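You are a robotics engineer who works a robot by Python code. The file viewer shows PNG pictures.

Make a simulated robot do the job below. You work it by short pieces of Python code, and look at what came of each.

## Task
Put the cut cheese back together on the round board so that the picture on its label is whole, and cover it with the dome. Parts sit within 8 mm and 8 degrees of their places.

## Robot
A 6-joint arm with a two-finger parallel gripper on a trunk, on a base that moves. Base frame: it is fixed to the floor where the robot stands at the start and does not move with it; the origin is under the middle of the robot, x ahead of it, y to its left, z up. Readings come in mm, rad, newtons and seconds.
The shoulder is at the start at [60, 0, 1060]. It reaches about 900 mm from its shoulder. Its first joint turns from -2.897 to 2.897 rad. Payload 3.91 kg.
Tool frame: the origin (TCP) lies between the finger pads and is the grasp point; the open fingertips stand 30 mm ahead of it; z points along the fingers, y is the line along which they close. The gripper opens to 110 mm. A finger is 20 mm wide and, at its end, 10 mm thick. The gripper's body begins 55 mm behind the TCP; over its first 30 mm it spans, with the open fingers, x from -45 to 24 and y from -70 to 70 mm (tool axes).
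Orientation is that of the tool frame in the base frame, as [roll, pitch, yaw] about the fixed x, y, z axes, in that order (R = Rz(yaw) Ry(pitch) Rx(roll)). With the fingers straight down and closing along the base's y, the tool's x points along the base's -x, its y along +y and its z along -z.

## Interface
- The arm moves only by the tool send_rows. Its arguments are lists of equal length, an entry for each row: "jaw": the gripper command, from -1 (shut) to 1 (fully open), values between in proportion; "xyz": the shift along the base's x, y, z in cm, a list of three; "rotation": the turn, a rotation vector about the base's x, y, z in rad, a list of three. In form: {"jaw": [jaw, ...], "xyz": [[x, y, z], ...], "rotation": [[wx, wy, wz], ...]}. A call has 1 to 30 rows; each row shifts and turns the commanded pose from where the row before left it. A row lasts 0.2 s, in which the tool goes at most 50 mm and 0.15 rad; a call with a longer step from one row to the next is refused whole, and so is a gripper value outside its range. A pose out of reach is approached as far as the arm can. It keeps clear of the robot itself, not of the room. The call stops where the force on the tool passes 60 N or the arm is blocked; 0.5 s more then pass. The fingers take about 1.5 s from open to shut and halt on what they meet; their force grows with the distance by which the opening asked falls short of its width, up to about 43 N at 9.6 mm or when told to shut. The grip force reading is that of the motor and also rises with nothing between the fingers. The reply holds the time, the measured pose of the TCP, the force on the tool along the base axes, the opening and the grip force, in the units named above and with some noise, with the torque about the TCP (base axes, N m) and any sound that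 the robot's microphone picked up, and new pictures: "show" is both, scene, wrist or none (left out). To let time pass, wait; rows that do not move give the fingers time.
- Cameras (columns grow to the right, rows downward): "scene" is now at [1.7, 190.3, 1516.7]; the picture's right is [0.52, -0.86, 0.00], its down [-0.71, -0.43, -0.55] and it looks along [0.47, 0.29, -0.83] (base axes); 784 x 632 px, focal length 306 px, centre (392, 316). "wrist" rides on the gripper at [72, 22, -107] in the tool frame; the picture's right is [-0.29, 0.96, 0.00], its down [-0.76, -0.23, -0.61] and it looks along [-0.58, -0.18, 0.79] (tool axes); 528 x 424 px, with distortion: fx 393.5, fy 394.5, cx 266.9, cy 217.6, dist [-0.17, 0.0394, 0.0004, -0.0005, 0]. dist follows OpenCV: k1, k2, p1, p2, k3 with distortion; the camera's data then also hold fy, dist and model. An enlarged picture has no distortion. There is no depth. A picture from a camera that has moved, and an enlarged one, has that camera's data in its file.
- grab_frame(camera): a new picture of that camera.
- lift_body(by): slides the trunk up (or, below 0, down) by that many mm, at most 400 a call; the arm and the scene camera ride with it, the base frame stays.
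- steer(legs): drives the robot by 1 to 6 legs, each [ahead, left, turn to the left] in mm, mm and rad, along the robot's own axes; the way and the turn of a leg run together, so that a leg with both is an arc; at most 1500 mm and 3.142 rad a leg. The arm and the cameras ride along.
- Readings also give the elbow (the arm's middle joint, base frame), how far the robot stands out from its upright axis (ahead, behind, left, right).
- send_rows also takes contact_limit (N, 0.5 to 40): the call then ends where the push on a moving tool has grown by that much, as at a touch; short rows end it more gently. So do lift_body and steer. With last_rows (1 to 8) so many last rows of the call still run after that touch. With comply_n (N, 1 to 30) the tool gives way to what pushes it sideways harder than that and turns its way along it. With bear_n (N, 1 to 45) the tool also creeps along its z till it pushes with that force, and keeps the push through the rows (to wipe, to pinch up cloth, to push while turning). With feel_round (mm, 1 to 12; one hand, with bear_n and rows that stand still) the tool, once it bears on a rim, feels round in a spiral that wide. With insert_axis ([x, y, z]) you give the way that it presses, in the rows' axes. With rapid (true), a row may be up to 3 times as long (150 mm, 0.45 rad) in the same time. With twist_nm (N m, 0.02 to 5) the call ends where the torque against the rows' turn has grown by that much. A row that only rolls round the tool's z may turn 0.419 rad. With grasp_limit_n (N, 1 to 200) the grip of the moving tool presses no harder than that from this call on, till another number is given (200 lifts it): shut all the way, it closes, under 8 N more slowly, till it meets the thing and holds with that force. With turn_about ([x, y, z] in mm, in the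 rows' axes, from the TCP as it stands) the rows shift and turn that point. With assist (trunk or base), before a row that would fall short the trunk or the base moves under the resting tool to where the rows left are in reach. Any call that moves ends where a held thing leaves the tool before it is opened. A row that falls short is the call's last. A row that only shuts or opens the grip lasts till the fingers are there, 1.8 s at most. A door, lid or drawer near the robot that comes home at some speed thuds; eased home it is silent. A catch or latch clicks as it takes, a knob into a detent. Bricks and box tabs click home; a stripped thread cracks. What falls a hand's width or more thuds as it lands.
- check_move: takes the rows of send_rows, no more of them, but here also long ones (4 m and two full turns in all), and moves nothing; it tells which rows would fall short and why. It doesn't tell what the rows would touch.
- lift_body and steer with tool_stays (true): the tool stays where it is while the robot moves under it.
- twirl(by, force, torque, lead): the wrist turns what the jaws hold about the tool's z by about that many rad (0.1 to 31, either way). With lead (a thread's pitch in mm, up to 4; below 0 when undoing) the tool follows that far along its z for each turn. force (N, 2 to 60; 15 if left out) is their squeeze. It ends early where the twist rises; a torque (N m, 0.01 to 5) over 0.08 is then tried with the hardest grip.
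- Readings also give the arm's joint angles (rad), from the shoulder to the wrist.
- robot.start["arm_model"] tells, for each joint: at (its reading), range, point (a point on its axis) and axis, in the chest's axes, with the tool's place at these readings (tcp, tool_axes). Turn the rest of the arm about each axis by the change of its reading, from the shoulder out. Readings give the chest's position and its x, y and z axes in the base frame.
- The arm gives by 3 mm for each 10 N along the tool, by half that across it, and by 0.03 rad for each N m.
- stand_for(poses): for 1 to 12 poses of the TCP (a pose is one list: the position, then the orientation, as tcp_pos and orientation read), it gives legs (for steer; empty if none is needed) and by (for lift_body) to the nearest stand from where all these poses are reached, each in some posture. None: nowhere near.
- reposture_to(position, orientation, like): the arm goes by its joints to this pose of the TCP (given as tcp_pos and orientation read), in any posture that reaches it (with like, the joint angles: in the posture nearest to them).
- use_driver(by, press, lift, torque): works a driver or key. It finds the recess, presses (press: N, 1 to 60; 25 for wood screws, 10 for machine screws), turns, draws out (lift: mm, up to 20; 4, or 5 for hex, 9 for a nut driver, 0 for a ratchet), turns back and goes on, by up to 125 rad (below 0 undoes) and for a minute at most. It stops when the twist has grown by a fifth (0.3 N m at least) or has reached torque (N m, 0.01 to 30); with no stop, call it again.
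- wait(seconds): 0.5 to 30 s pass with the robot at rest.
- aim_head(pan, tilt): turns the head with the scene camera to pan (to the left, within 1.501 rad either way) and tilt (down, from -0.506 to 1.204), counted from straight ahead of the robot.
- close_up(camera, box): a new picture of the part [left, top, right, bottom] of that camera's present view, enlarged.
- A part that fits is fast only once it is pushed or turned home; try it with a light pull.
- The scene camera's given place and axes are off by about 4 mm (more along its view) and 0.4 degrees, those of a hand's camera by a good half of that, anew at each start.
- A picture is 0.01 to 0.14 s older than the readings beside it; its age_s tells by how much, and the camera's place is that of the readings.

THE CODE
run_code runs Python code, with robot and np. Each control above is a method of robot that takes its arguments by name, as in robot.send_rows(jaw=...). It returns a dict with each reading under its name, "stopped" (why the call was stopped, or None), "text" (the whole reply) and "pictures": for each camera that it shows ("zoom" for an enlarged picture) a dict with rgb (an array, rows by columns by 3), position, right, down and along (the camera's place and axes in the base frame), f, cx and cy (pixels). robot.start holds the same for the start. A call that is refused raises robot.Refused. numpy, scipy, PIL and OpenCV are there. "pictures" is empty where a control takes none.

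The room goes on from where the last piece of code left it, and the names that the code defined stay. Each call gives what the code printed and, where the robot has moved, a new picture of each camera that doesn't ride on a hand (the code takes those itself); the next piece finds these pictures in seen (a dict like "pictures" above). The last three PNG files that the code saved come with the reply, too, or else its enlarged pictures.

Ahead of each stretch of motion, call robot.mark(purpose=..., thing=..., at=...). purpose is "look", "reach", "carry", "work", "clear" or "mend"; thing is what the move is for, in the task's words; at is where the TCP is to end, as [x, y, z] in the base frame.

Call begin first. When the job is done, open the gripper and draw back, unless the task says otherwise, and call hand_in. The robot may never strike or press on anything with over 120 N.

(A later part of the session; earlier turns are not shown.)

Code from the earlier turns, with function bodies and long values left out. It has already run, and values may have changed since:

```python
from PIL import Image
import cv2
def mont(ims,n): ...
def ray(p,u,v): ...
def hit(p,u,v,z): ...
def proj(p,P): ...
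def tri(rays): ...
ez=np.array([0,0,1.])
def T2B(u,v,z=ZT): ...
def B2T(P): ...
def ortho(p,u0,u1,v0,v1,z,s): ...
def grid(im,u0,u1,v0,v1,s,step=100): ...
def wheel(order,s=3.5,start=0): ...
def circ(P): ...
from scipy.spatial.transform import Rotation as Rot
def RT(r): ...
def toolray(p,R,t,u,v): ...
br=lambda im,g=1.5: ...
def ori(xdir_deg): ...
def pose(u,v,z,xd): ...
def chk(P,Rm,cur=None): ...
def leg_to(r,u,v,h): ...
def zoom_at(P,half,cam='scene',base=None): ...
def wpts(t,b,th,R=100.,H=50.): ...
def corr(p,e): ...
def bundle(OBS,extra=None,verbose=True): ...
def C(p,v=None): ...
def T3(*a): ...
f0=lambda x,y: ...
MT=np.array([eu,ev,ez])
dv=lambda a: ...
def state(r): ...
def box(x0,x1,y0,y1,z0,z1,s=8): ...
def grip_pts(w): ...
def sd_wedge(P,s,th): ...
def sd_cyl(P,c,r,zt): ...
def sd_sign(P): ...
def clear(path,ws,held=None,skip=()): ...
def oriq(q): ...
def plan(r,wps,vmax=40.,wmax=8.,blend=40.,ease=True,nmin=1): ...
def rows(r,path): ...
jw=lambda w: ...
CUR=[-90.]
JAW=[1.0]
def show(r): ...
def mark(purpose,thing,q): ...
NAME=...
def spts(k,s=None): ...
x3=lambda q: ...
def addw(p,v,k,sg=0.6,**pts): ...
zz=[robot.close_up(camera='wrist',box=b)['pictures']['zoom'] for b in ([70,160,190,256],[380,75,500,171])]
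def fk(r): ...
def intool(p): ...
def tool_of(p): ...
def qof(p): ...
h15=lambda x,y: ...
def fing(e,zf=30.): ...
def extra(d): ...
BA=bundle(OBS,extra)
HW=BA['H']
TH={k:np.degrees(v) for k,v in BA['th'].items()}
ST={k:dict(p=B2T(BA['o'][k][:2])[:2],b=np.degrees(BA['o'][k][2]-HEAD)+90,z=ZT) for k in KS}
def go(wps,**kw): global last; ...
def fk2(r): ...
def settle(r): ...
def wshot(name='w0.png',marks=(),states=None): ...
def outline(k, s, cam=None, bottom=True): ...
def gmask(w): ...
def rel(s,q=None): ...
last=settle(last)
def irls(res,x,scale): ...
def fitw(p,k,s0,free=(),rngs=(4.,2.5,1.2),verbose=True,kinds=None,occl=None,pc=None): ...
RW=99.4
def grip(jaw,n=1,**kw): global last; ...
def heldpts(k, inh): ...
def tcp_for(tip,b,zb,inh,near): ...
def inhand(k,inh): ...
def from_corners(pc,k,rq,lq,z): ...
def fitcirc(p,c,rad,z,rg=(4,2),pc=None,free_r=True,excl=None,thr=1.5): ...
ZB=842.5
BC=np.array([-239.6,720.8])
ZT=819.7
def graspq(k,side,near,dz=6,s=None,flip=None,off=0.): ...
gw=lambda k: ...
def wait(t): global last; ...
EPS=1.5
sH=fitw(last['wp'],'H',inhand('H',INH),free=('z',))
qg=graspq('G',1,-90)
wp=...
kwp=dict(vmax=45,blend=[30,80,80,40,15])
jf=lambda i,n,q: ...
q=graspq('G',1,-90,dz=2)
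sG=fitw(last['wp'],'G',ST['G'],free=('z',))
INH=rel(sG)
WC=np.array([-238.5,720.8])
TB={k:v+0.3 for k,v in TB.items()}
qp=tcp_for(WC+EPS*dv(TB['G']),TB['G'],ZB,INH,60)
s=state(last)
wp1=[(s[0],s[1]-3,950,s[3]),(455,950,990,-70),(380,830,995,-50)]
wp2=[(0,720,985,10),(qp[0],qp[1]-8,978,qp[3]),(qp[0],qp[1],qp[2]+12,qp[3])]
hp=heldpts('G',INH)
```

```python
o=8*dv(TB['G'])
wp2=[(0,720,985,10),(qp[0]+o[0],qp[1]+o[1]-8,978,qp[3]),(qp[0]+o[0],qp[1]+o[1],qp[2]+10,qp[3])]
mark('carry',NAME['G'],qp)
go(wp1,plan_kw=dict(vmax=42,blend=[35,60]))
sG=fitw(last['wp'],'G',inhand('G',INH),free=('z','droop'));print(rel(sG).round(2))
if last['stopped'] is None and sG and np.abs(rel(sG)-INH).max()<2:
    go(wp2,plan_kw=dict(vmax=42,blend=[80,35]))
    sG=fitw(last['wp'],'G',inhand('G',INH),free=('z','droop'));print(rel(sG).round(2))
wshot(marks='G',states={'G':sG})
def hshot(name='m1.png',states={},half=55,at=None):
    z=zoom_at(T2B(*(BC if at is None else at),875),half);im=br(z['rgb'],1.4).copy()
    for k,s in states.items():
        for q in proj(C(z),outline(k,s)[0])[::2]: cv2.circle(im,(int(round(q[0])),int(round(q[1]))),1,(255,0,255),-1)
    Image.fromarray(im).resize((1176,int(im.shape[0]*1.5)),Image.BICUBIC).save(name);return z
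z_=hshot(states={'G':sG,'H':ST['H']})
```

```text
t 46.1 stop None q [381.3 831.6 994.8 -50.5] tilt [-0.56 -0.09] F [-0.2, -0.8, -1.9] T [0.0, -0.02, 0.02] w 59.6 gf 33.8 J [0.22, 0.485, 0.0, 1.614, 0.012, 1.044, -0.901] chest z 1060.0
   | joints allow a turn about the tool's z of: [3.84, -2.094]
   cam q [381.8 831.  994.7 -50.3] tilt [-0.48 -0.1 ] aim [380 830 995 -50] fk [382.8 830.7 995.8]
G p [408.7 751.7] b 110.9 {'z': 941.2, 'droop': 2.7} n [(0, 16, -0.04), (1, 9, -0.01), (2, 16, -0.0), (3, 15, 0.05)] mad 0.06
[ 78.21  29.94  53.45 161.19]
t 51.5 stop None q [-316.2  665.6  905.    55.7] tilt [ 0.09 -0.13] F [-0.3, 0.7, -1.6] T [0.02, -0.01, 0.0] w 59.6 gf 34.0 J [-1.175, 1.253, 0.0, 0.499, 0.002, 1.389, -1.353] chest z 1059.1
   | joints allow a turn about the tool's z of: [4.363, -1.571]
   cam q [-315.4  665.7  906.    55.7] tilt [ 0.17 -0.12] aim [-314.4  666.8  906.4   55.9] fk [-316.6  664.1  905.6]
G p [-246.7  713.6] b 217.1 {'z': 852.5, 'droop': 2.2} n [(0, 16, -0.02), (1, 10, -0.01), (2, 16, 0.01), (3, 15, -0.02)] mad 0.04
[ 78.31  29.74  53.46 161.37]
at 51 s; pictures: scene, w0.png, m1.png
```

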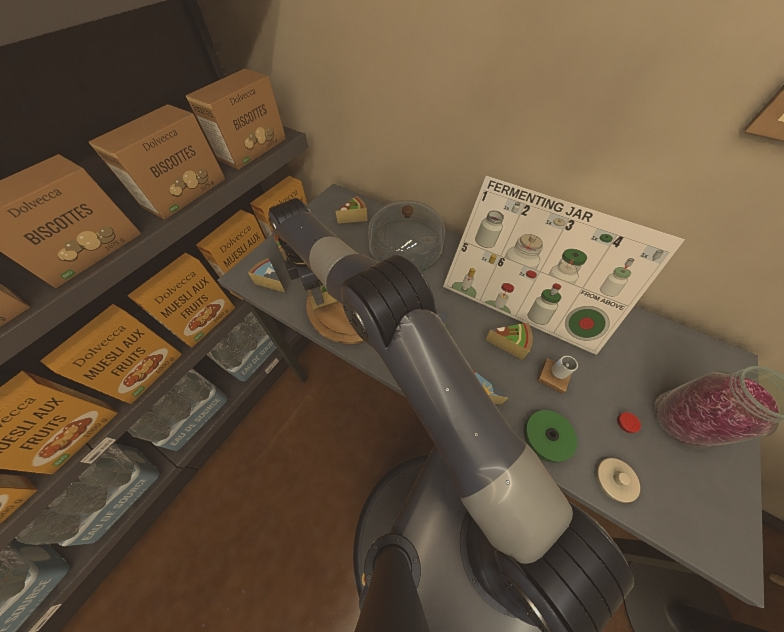

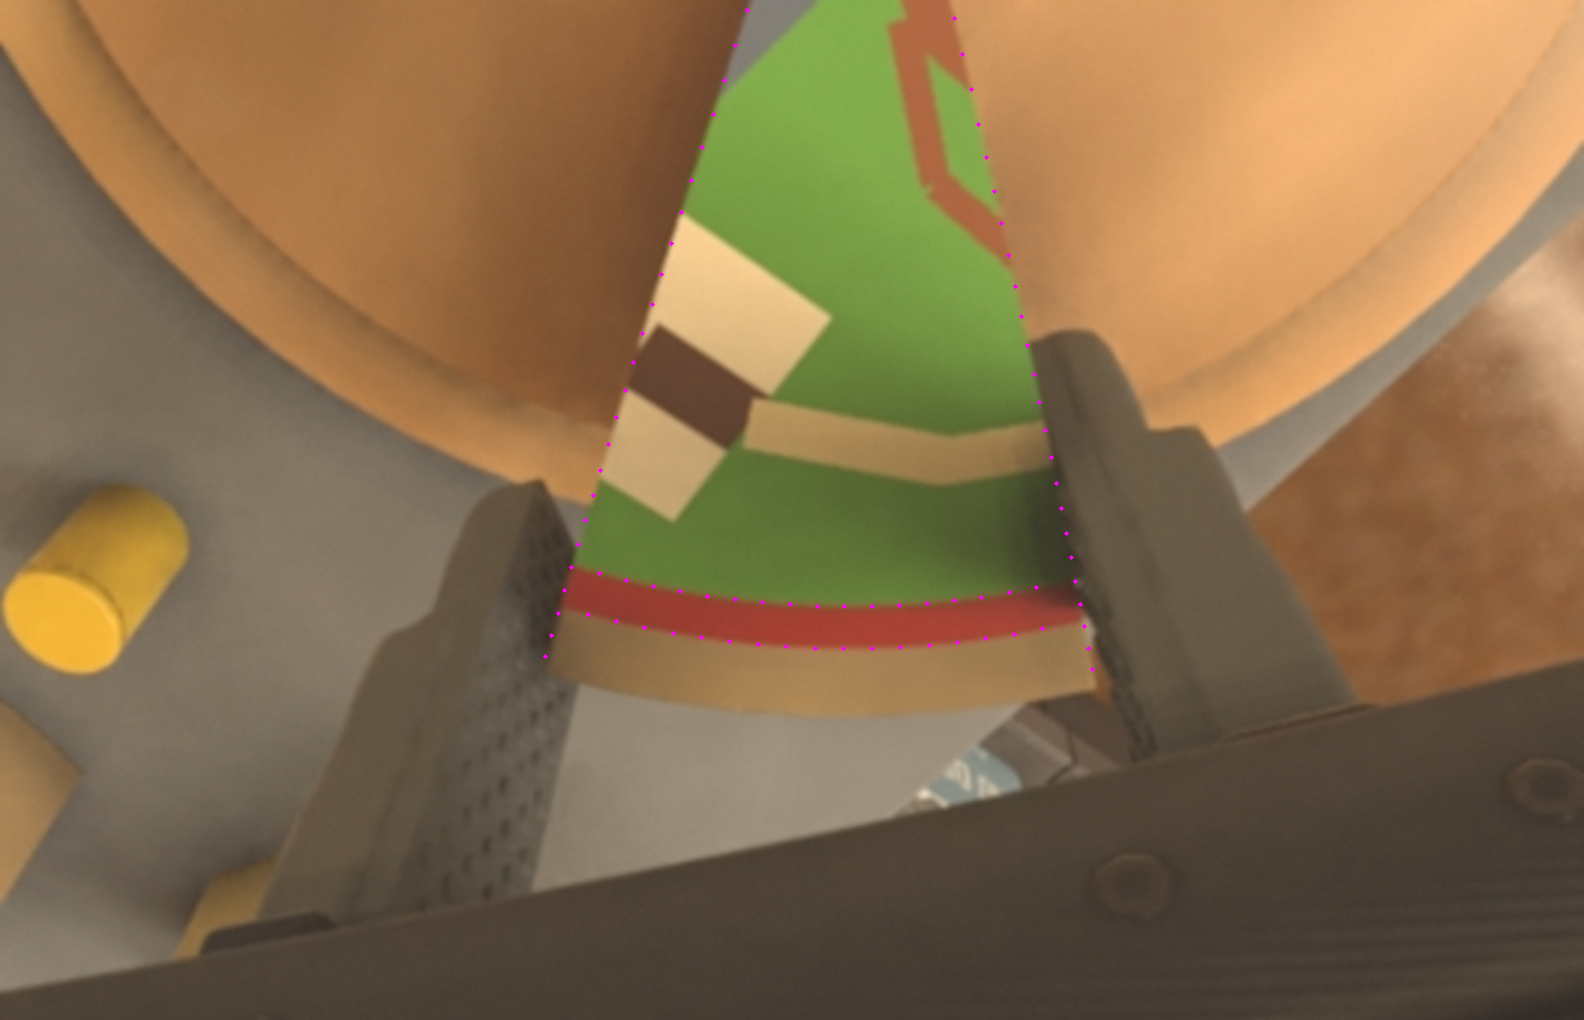

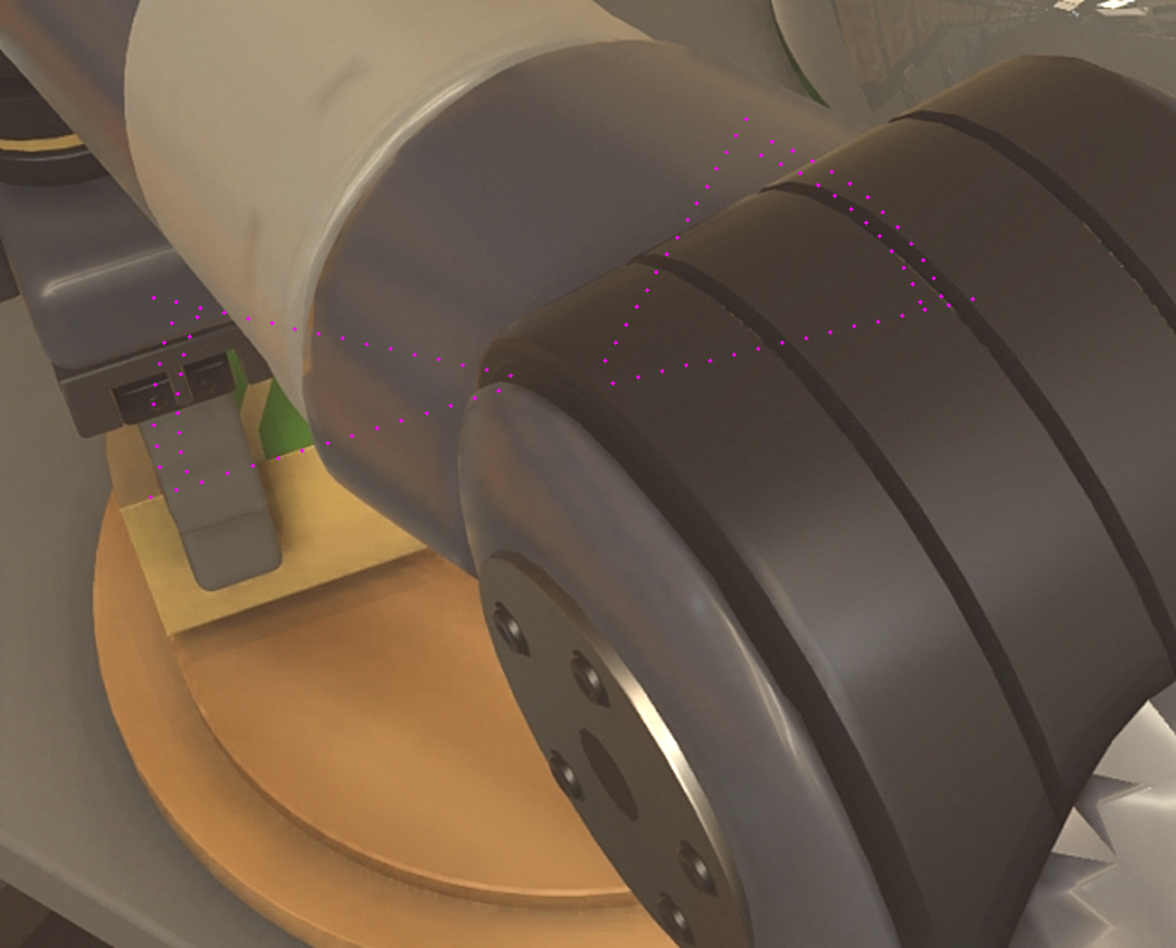

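```python
ex=lambda a:185<a<262 or a<120 or a>330
x=fitcirc(last['wp'],BC,106.3,ZB,rg=(3,1.5),excl=ex);x=fitcirc(last['wp'],BC,106.3,ZB,rg=(3,1.5),excl=ex,free_r=False)
x=fitcirc(last['wp'],BC,125.4,835,rg=(4,2),excl=ex);x=fitcirc(last['wp'],BC,125.4,835,rg=(4,2),excl=ex,free_r=False)
print(fitw(last['wp'],'G',inhand('G',INH),free=('z',)))
```

```text
circle [-241.1  719.8  106.2] 32 mad 0.07
circle [-241.   719.9  106.3] 32 mad 0.09
circle [-240.9  719.7  125.5] 28 mad 0.02
circle [-241.   719.7  125.4] 29 mad 0.02
G p [-246.9  713.6] b 217.1 {'z': 852.0} n [(0, 17, -0.02), (1, 9, -0.02), (2, 16, 0.08), (3, 15, -0.09)] mad 0.07
{'p': array([-246.92491925,  713.57934153]), 'b': np.float64(217.1331228411715), 'z': np.float64(851.9616684220322), 'droop': 0.0}
at 51 s; pictures: none, as the robot has not moved
```

```python
for q in ((176,186),(236,168),(310,148),(365,162),(440,235),(515,322),(645,315),(790,455)):
    o,d=ray(corr(intool(zz[1]),BA['w']),*h15(*q));print(q,[(o+d*(xx-o[0])/d[0]).round(1)[1:] for xx in (10,7)])
INH=rel(fitw(last['wp'],'G',inhand('G',INH),free=('z',),verbose=False))
qp=tcp_for(WC+[-1.4,-1.0]+EPS*dv(TB['G']),TB['G'],ZB-0.6,INH,60)
go([(qp[0],qp[1],qp[2]+5,qp[3]),qp],plan_kw=dict(vmax=5,blend=3))
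mark('clear',NAME['G'],(qp[0],qp[1],950))
grip(jw(72))
sG=fitw(last['wp'],'G',inhand('G',INH),free=('z',));ST['G']=dict(sG,z=ZB,p=sG['p']+[1.4,1.0])
qg=graspq('F',-1,0,off=2);s=state(last);print(qg,gw('F'))
wp=[(s[0],s[1],960,s[3]),(qg[0],qg[1],960,qg[3]),(qg[0],qg[1],ZT+HW+42,qg[3])]
kwp=dict(vmax=45,blend=[30,35])
go(wp,dry=True,jaw=jw(72),plan_kw=kwp)
```

```text
(176, 186) [array([54.9, 29.7]), array([56.5, 36.4])]
(236, 168) [array([58.4, 29.9]), array([60.2, 36.5])]
(310, 148) [array([62.5, 29.8]), array([64.6, 36.4])]
(365, 162) [array([64.3, 25.9]), array([66.5, 32.4])]
(440, 235) [array([64.3, 14.8]), array([66.4, 20.6])]
(515, 322) [array([63.7,  3.7]), array([65.8,  9. ])]
(645, 315) [array([68.6,  1.2]), array([71. ,  6.4])]
(790, 455) [array([ 68.1, -13.4]), array([70.5, -9. ])]
t 52.7 stop None q [-309.6  670.9  896.5   56.3] tilt [-0.23  0.23] F [0.0, 0.3, -1.9] T [0.0, 0.03, 0.0] w 59.6 gf 33.6 J [-1.164, 1.243, 0.0, 0.55, -0.002, 1.344, -1.37] chest z 1059.1
   | joints allow a turn about the tool's z of: [4.363, -1.571]
   cam q [-308.2  671.3  896.1   56.3] tilt [-0.16  0.24] aim [-309.4  670.7  895.9   55.9] fk [-309.3  669.9  895.7]
t 53.6 stop None q [-309.8  670.6  896.6   56.3] tilt [-0.14  0.16] F [0.8, -0.6, -0.7] T [0.01, -0.02, -0.02] w 71.7 gf 0.0 J [-1.166, 1.244, 0.0, 0.545, -0.002, 1.347, -1.37] chest z 1059.1
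   | mean force: [0.12, 0.13, -0.27]
   | joints allow a turn about the tool's z of: [4.363, -1.571]
G p [-241.1  719.4] b 217.8 {'z': 842.8} n [(0, 18, 0.01), (1, 23, -0.0), (2, 17, 0.08), (3, 17, -0.04)] mad 0.04
(np.float64(119.58302873439587), np.float64(657.8666523794184), np.float64(876.8663394634924), np.float64(-10.791429400873596)) 55.389767826706
14 rows; clear {'board': 41.0, 'F': 15.2, 'G': 6.8, 'H': 41.6}
every row is in reach
at 54 s; pictures: scene
```

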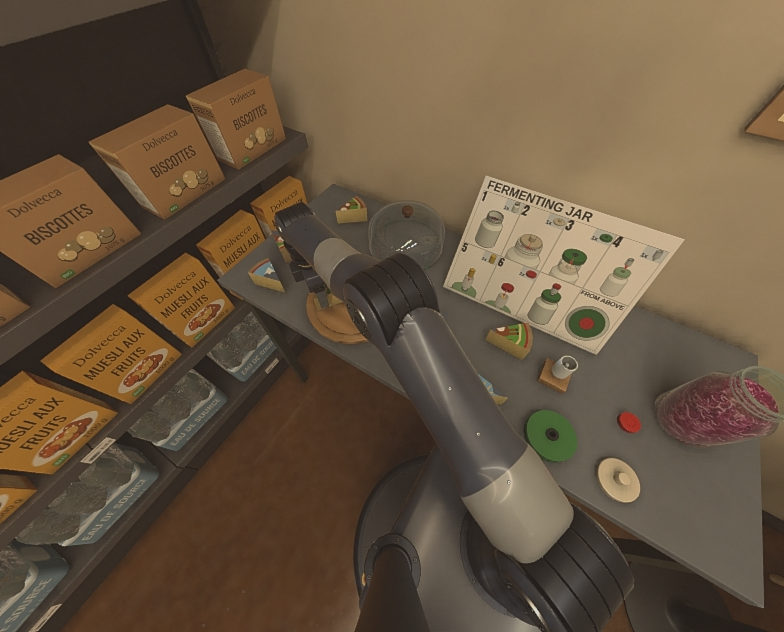

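```python
qg=graspq('F',-1,0)
wp=[(s[0],s[1],960,s[3]),(qg[0],qg[1],960,qg[3]),(qg[0],qg[1],ZT+HW+42,qg[3])]
mark('reach',NAME['F'],qg)
go(wp,jaw=jw(72),plan_kw=kwp)
sF=fitw(last['wp'],'F',ST['F']);sF=fitw(last['wp'],'F',sF,free=('z',));print(rel(sF))
wshot(marks='F',states={'F':sF})
z_=hshot(states={'G':ST['G'],'H':ST['H']})
for k in 'GH': fitw(z_,k,ST[k])
```

```text
t 56.8 stop None q [121.8 654.8 913.  -10.9] tilt [ 0.23 -0.01] F [-0.7, 0.7, 0.0] T [0.01, 0.02, 0.0] w 71.7 gf 0.0 J [-0.628, 0.41, 0.0, 2.091, -0.003, 0.642, -0.735] chest z 1059.5
   | joints allow a turn about the tool's z of: [3.665, -2.269]
   cam q [122.9 656.2 912.4 -10.8] tilt [ 0.3  -0.15] aim [121.5 657.5 912.9 -10.8] fk [122.4 655.3 913.1]
F p [208.1 669. ] b 186.2 {} n [(0, 27, -0.14), (1, 24, 0.08), (2, 15, 0.01), (3, 15, -0.13), (4, 11, 0.08), (5, 7, 0.03)] mad 0.10
F p [208.4 668.7] b 186.1 {'z': 820.4} n [(0, 27, -0.02), (1, 24, 0.04), (2, 15, 0.03), (3, 15, -0.05), (4, 10, -0.04), (5, 7, -0.03)] mad 0.06
[ 81.62878042 -28.20829638  91.99937963 196.8772425 ]
G p [-241.2  719.2] b 217.8 {} n [(0, 31, -0.15), (1, 31, 0.06), (2, 17, 0.03), (3, 17, -0.26), (4, 16, 0.07), (5, 14, -0.06)] mad 0.12
H p [-239.4  720.8] b 74.7 {} n [(0, 31, -0.15), (1, 30, 0.23), (2, 24, -0.1), (3, 24, -0.22), (4, 16, -0.14), (5, 14, 0.16)] mad 0.15
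at 57 s; pictures: scene, w0.png, m1.png
```

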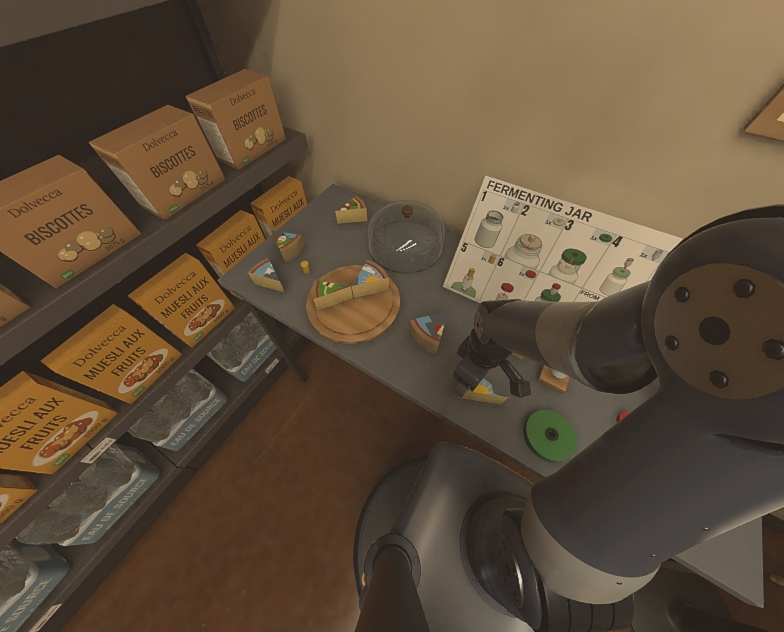

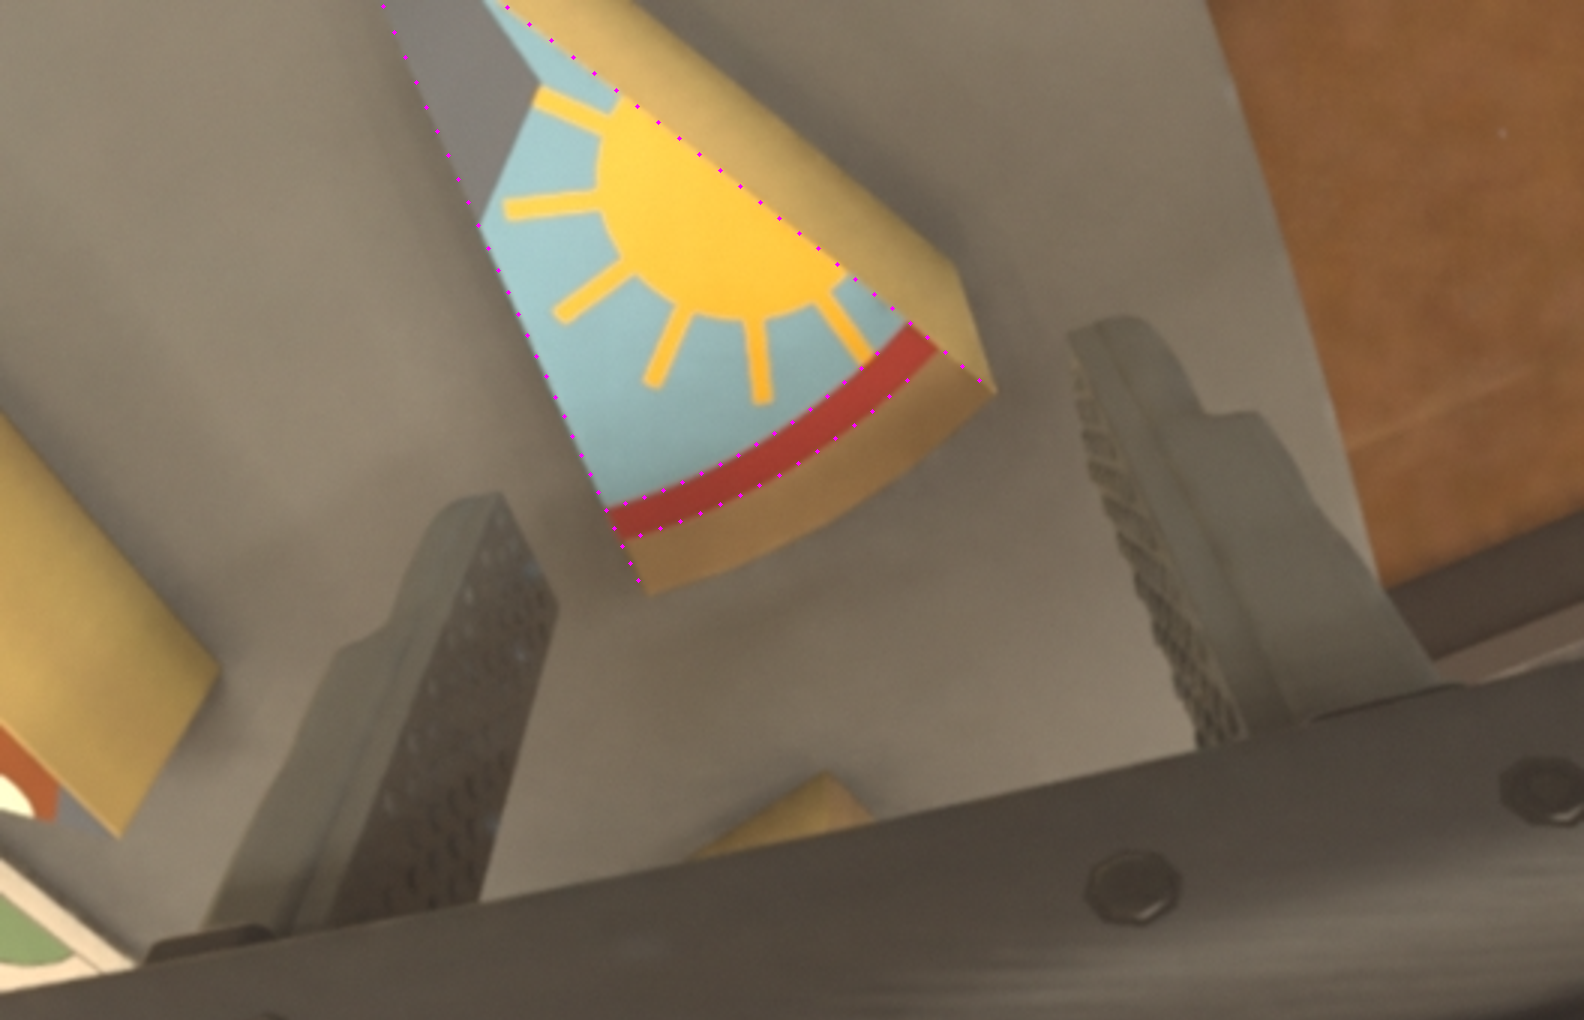

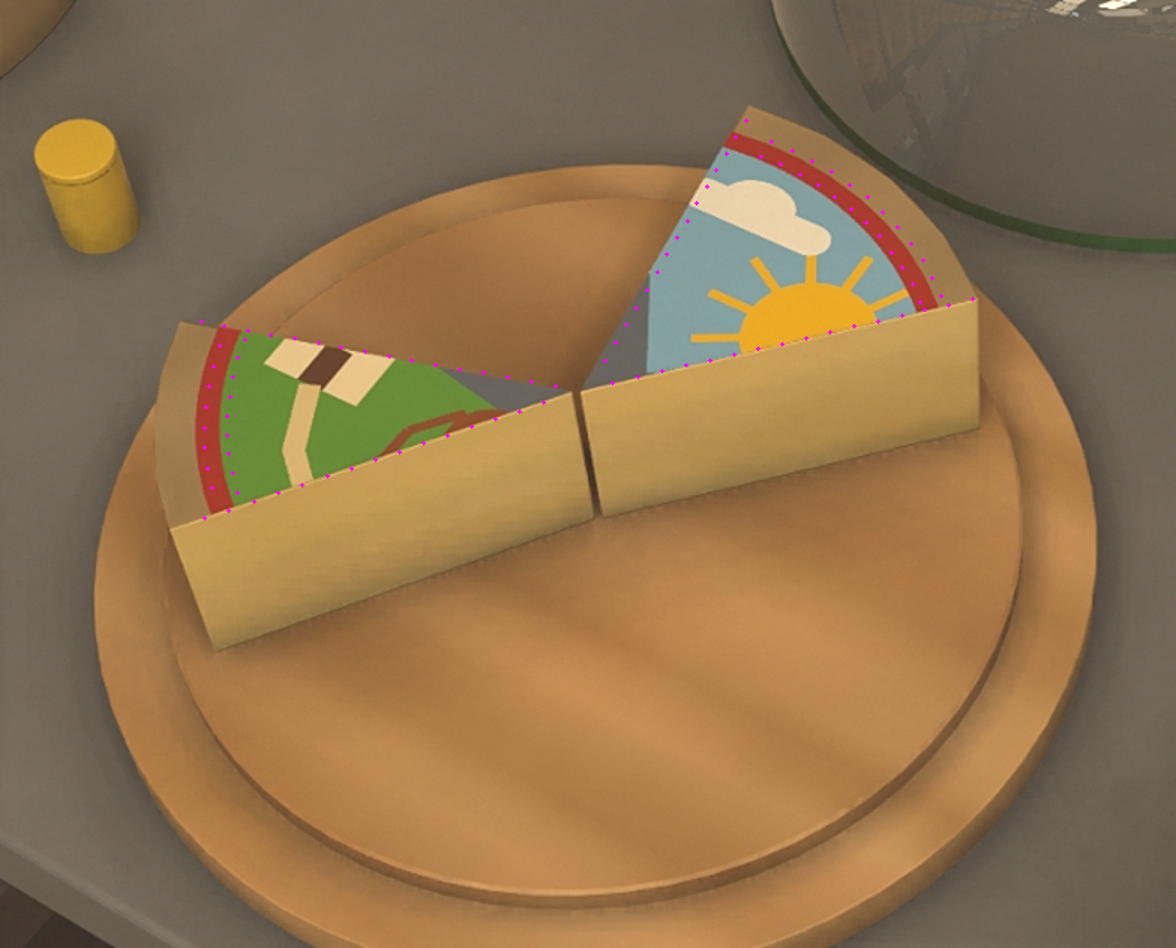

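```python
ST['F']=sF;q=graspq('F',-1,0,dz=4)
go([q],plan_kw=dict(vmax=14))
grip(-1,grasp_limit_n=38)
sF=fitw(last['wp'],'F',ST['F'],free=('z',));INH=rel(sF);print(INH)
qp=tcp_for(WC+16*dv(TB['F'])+2*dv(TB['F']-90),TB['F'],ZB,INH,-165);print(qp)
s=state(last);hp=heldpts('F',INH)
wp=[(s[0],s[1],965,s[3]),(qp[0]+12,qp[1]-5,970,qp[3]),(qp[0],qp[1],935,qp[3]),(qp[0],qp[1],qp[2]+10,qp[3])]
kwp=dict(vmax=35,wmax=8.3,blend=[40,25,10])
go(wp,dry=True,held=hp,skip='F',width=56,plan_kw=kwp)
```

```text
t 58.2 stop None q [118.9 659.4 875.3 -10.8] tilt [-0.3   0.27] F [-0.1, 0.0, -0.2] T [-0.01, 0.02, -0.05] w 71.7 gf 0.1 J [-0.627, 0.531, 0.0, 2.101, 0.009, 0.503, -0.747] chest z 1059.5
   | joints allow a turn about the tool's z of: [3.665, -2.269]
   cam q [120.  658.4 875.1 -10.8] tilt [-0.31  0.25] aim [122.1 657.  875.6 -10.8] fk [119.6 657.6 875.8]
t 59.4 stop None q [118.9 659.1 875.  -10.9] tilt [-0.33  0.1 ] F [-1.2, 0.8, 1.1] T [0.04, 0.06, -0.03] w 55.5 gf 37.1 J [-0.627, 0.532, 0.0, 2.1, 0.005, 0.503, -0.744] chest z 1059.5
   | mean force: [0.05, -0.42, 0.63]
   | joints allow a turn about the tool's z of: [3.665, -2.269]
F p [208.5 669.7] b 185.8 {'z': 819.9} n [(0, 13, -0.01), (1, 21, 0.03), (2, 12, 0.06), (3, 13, -0.06), (4, 11, -0.04)] mad 0.05
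[ 84.74474956 -27.20741221  55.09682469 196.55625574]
(np.float64(-149.22894736183605), np.float64(776.0482225631422), np.float64(897.5968246919424), np.float64(-164.76589619701844))
24 rows; clear {'board': 10.0, 'D': 40.8, 'G': 17.4, 'H': 7.2}
every row is in reach
at 59 s; pictures: scene
```

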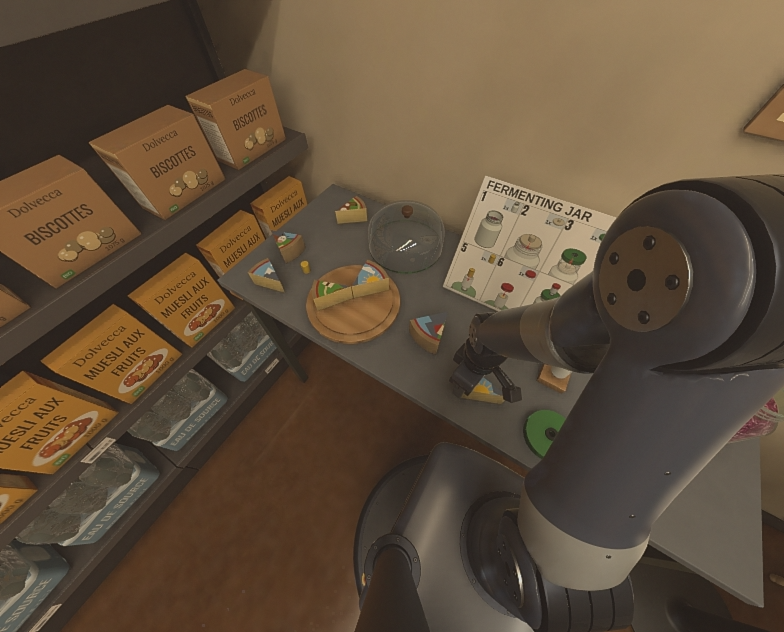

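```python
_plan=plan
def plan(r,wps,**kw):
    path,qs=_plan(r,wps,**kw);R0_,t0=RT(r);n=len(path)
    zerr=np.cross(-ez,R0_[:,2])      # present lean; only a third of it is corrected, as the joints have some play
    if np.linalg.norm(zerr)<0.02:
        path=[(p,Rot.from_rotvec(0.65*zerr*(i+1)/n).as_matrix()@Rm) for i,(p,Rm) in enumerate(path)]
    return path,qs
mark('carry',NAME['F'],qp)
go(wp,plan_kw=kwp)
sF=fitw(last['wp'],'F',inhand('F',INH),free=('z','droop'));print(rel(sF).round(2))
def occ_by(items):
    def f(P,pc):
        Pt=P@MT.T;c=B2T(pc['position']);o=np.zeros(len(P),bool)
        for k,s in items.items():
            for z in np.linspace(s['z'],s['z']+HW,9):
                t=(z-Pt[:,2])/(c[2]-Pt[:,2]);Q=Pt+(c-Pt)*t[:,None];Q[:,2]=s['z']+5
                o|=(t>0.004)&(sd_wedge(Q,s,TH[k])<1.5)
        return o
    return f
sH=fitw(last['wp'],'H',ST['H'],occl=occ_by({'F':sF}))
wshot(marks='FH',states={'F':sF,'H':sH})
```

```text
t 64.7 stop None q [-150.1  772.8  909.7 -164.6] tilt [0.33 0.3 ] F [-0.3, -0.9, -1.8] T [-0.03, -0.01, 0.01] w 55.5 gf 36.6 J [-0.89, 0.967, 0.0, 1.065, -0.007, 1.11, 2.211] chest z 1058.9
   | joints allow a turn about the tool's z of: [0.698, -5.236]
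   cam q [-149.   773.3  908.8 -164.6] tilt [0.18 0.26] aim [-149.2  776.   907.6 -164.8] fk [-147.9  773.1  908.5]
F p [-223.1  724.5] b 32.0 {'z': 853.5, 'droop': 0.5} n [(0, 16, -0.01), (1, 24, 0.05), (2, 12, 0.08), (3, 13, -0.08), (4, 11, -0.13)] mad 0.05
[ 84.46 -27.43  55.33 196.64]
H p [-237.4  720.4] b 75.0 {} n [(0, 17, -0.0), (2, 9, 0.03), (3, 9, -0.01)] mad 0.03
at 65 s; pictures: scene, w0.png
```

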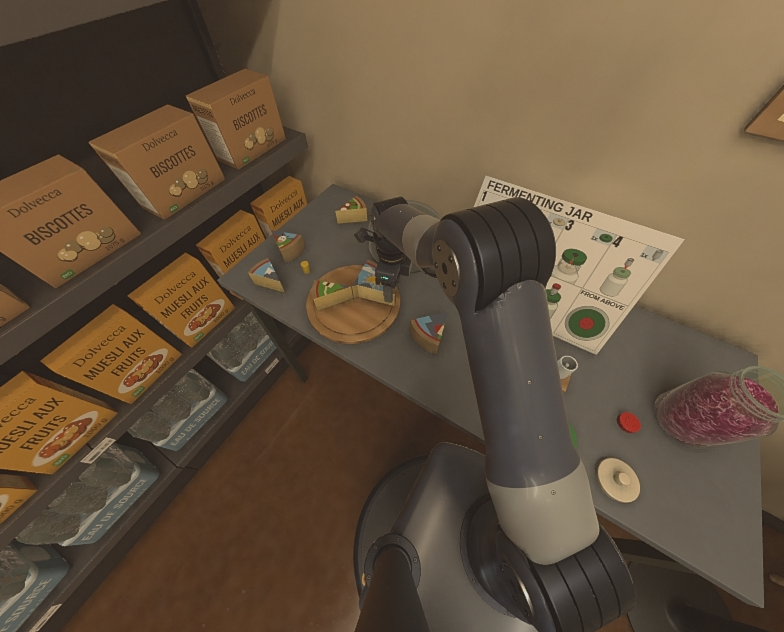

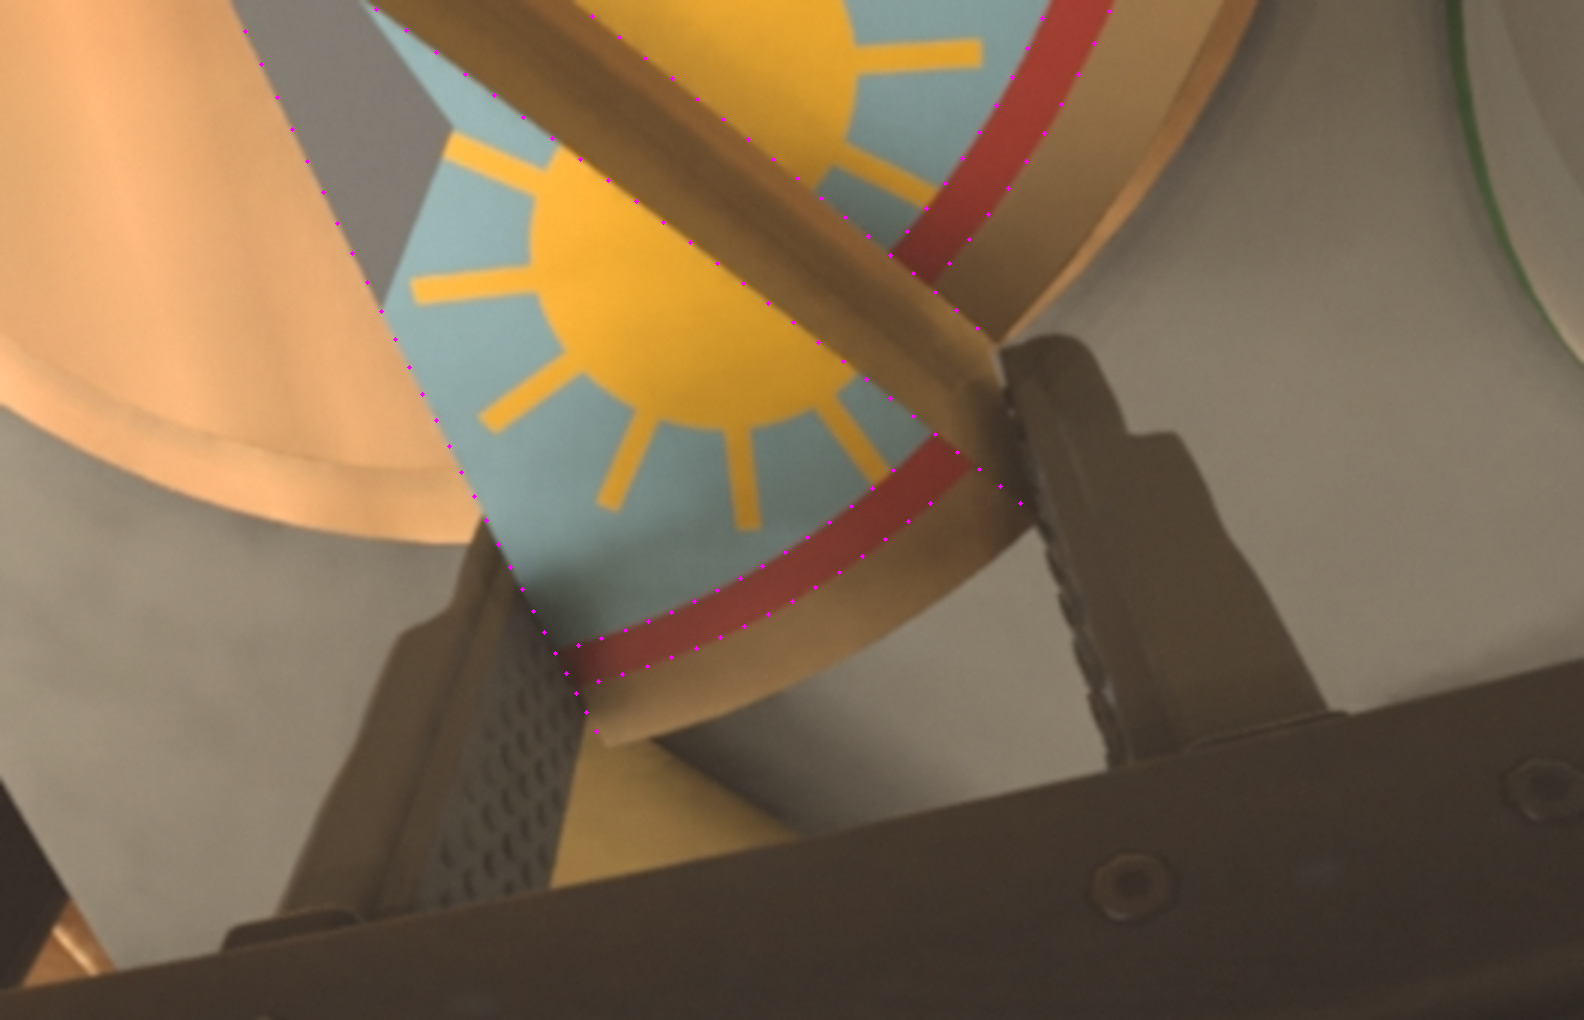

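```python
PLACED=['H','G']
def reframe(fits):
    global WC,BC
    d=np.mean([s['p']-ST[k]['p'] for k,s in fits.items()],0)
    for k in PLACED: ST[k]=dict(ST[k],p=ST[k]['p']+d)
    for k,s in fits.items(): ST[k]=dict(ST[k],p=s['p'],b=s['b'])
    WC=WC+d;BC=BC+d;print('frame shift',d.round(1),'WC',WC.round(1))
ST['G']['p']=ST['H']['p']+[-1.8,-1.6];WC=ST['H']['p']-[0.5,1.2]
reframe({'H':sH})
INH=rel(sF)
qp=tcp_for(WC+13*dv(TB['F'])+0.5*dv(TB['F']-90),TB['F'],ZB-0.6,INH,-165)
go([qp],dry=True,held=hp,skip='F',width=64,plan_kw=dict(vmax=5))
go([qp],plan_kw=dict(vmax=5))
grip(jw(gw('F')+8))
sF=fitw(last['wp'],'F',inhand('F',INH),free=('z',));sH=fitw(last['wp'],'H',ST['H'],occl=occ_by({'F':sF}));reframe({'H':sH});ST['F']=dict(sF,z=ZB)
def push_geom(k):
    th=np.radians(TH[k]);a=th/3;rr=RW*np.cos(th/8)/np.cos(a-3*th/8);return rr*np.sin(a),rr*np.cos(a)+10
def push_plan(k,side,back=4):
    s=ST[k];q=state(last);q[3]=CUR[0];a=s['b']+side*TH[k]/2;xt=(q[:2]-s['p'])@dv(a);h,rp=push_geom(k)
    p1=q[:2]+(RW+3.5-(xt-10))*dv(a);xd=s['b']+180*np.round((q[3]-s['b'])/180);p2=s['p']+(rp+back)*dv(s['b'])
    wp=[(p1[0],p1[1],q[2],q[3]),(p2[0],p2[1],q[2],xd)];j0=JAW[0]
    def jf(i,n,qq):
        f=np.clip((qq[3]-q[3])/(xd-q[3]),0,1);return j0+(jw(2*h)-j0)*f
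    return wp,jf
wp,jf=push_plan('F',-1);print(wp,push_geom('F'))
kwp=dict(vmax=12,wmax=5,blend=2)
go(wp,dry=True,jaw=jf,plan_kw=kwp)
```

```text
frame shift [ 0.6 -1.8] WC [-237.9  719.2]
5 rows; clear {'board': -0.7, 'G': 14.1, 'H': 4.4}
every row is in reach
t 65.8 stop None q [-152.9  776.7  898.8 -165.1] tilt [0.05 0.05] F [0.1, -0.3, 0.5] T [-0.03, 0.01, 0.01] w 55.5 gf 36.6 J [-0.888, 0.991, 0.0, 1.058, 0.002, 1.091, 2.215] chest z 1058.9
   | joints allow a turn about the tool's z of: [0.698, -5.236]
   cam q [-151.5  774.7  897.1 -165.1] tilt [-0.08 -0.08] aim [-152.3  774.2  897.2 -164.8] fk [-150.4  774.5  896.8]
t 66.4 stop None q [-151.8  776.5  897.8 -165.1] tilt [ 0.08 -0.07] F [-0.3, -0.7, 0.1] T [0.04, 0.0, -0.02] w 63.3 gf 0.0 J [-0.887, 0.991, 0.0, 1.056, 0.002, 1.094, 2.213] chest z 1058.9
   | mean force: [-0.22, 0.15, -0.25]
   | joints allow a turn about the tool's z of: [0.698, -5.236]
F p [-226.7  727. ] b 31.4 {'z': 842.3} n [(0, 17, 0.02), (1, 24, 0.02), (2, 13, 0.08), (3, 14, -0.11), (4, 2, 0.2), (5, 5, -0.19)] mad 0.06
H p [-238.1  720.3] b 74.9 {} n [(0, 19, -0.01), (2, 10, 0.03), (3, 10, -0.04)] mad 0.04
frame shift [-0.7 -0.1] WC [-238.6  719.1]
[(np.float64(-124.32365520187281), np.float64(782.1428679106215), np.float64(897.6764483422605), np.float64(-165.14312578608843)), (np.float64(-131.73381824062065), np.float64(784.9164858080856), np.float64(897.6764483422605), np.float64(-148.5955538450382))] (np.float64(19.410126869356144), np.float64(107.24059993907443))
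8 rows; clear {'board': 25.1, 'D': 40.7, 'F': 3.9, 'H': 12.5}
every row is in reach
at 66 s; pictures: scene
```

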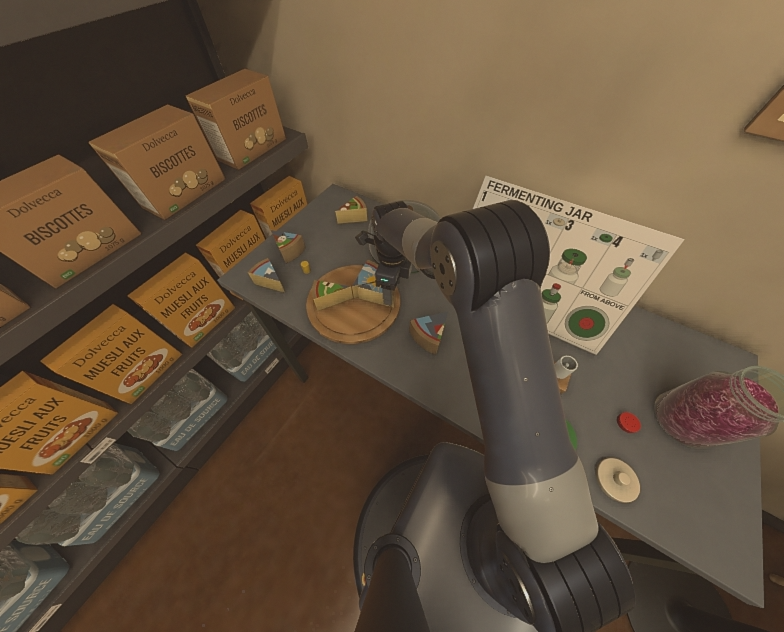

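```python
def push_plan(k,side,back=4):
    s=ST[k];q=state(last);q[3]=CUR[0];a=s['b']+side*TH[k]/2;xt=(q[:2]-s['p'])@dv(a);h,rp=push_geom(k)
    p1=q[:2]+(RW+4-(xt-10))*dv(a);xd=s['b']+180*np.round((q[3]-s['b'])/180);p2=s['p']+(rp+back)*dv(s['b'])
    wp=[(p1[0],p1[1],q[2],q[3]),(p2[0],p2[1],q[2],xd)];j0=JAW[0]
    def jf(i,n,qq):
        f=np.clip(((qq[3]-q[3])/(xd-q[3])-0.3)/0.6,0,1);return j0+(jw(2*h)-j0)*f
    return wp,jf
def tpush(k,eps=1.5):
    h,rp=push_geom(k);return np.r_[WC+(eps+rp)*dv(ST[k]['b']),state(last)[2],CUR[0]]
wp,jf=push_plan('F',-1)
mark('work',NAME['F'],tpush('F'))
go(wp,jaw=jf,plan_kw=kwp)
sF=fitw(last['wp'],'F',ST['F']);sH=fitw(last['wp'],'H',ST['H'],occl=occ_by({'F':sF}));reframe({'H':sH});ST['F']=sF;print(rel(sF))
q=tpush('F');print(q)
go([q],plan_kw=dict(vmax=4))
sF=fitw(last['wp'],'F',dict(ST['F'],p=WC+1.5*dv(ST['F']['b'])));sH=fitw(last['wp'],'H',ST['H'],occl=occ_by({'F':sF}));print(rel(sF))
wshot(marks='FH',states={'F':sF,'H':sH})
```

```text
t 68.7 stop None q [-132.7  785.3  897.  -148.6] tilt [0.07 0.22] F [-0.4, 0.0, -1.2] T [0.02, 0.02, 0.0] w 38.8 gf 0.0 J [-0.853, 0.97, 0.0, 1.1, -0.002, 1.068, 1.894] chest z 1058.9
   | joints allow a turn about the tool's z of: [1.047, -4.887]
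   cam q [-132.   785.4  897.2 -148.7] tilt [-0.1   0.15] aim [-131.7  784.9  897.7 -148.6] fk [-131.   785.2  896.9]
F p [-225.9  727.6] b 31.5 {} n [(0, 17, 0.01), (1, 11, -0.02), (2, 15, 0.05), (3, 10, -0.07)] mad 0.04
H p [-237.4  721.1] b 74.8 {} n [(0, 8, -0.0), (2, 5, 0.04), (3, 7, -0.01)] mad 0.03
frame shift [0.8 0.8] WC [-237.9  719.9]
[110.29921575  -0.58504105  54.67090352 180.15839586]
[-145.14249347  776.74783818  897.17090352 -148.58464551]
t 70.1 stop None q [-146.5  778.   896.6 -148.8] tilt [-0.18  0.07] F [0.3, 0.0, 0.7] T [0.03, 0.0, -0.03] w 39.0 gf 0.3 J [-0.88, 0.981, 0.0, 1.077, -0.002, 1.079, 1.92] chest z 1058.9
   | joints allow a turn about the tool's z of: [1.047, -4.887]
   cam q [-145.5  776.7  897.4 -148.7] tilt [-0.02  0.02] aim [-145.1  776.7  897.2 -148.6] fk [-144.5  776.5  897.2]
F p [-236.8  720.6] b 31.5 {} n [(0, 17, -0.04), (1, 10, 0.06), (2, 15, 0.03), (3, 9, -0.1)] mad 0.06
H p [-238.1  720.1] b 74.0 {} n [(0, 11, -0.0), (2, 12, 0.03), (3, 13, -0.05)] mad 0.05
[107.21540135  -0.41813654  54.91164216 180.19965437]
at 70 s; pictures: scene, w0.png
```

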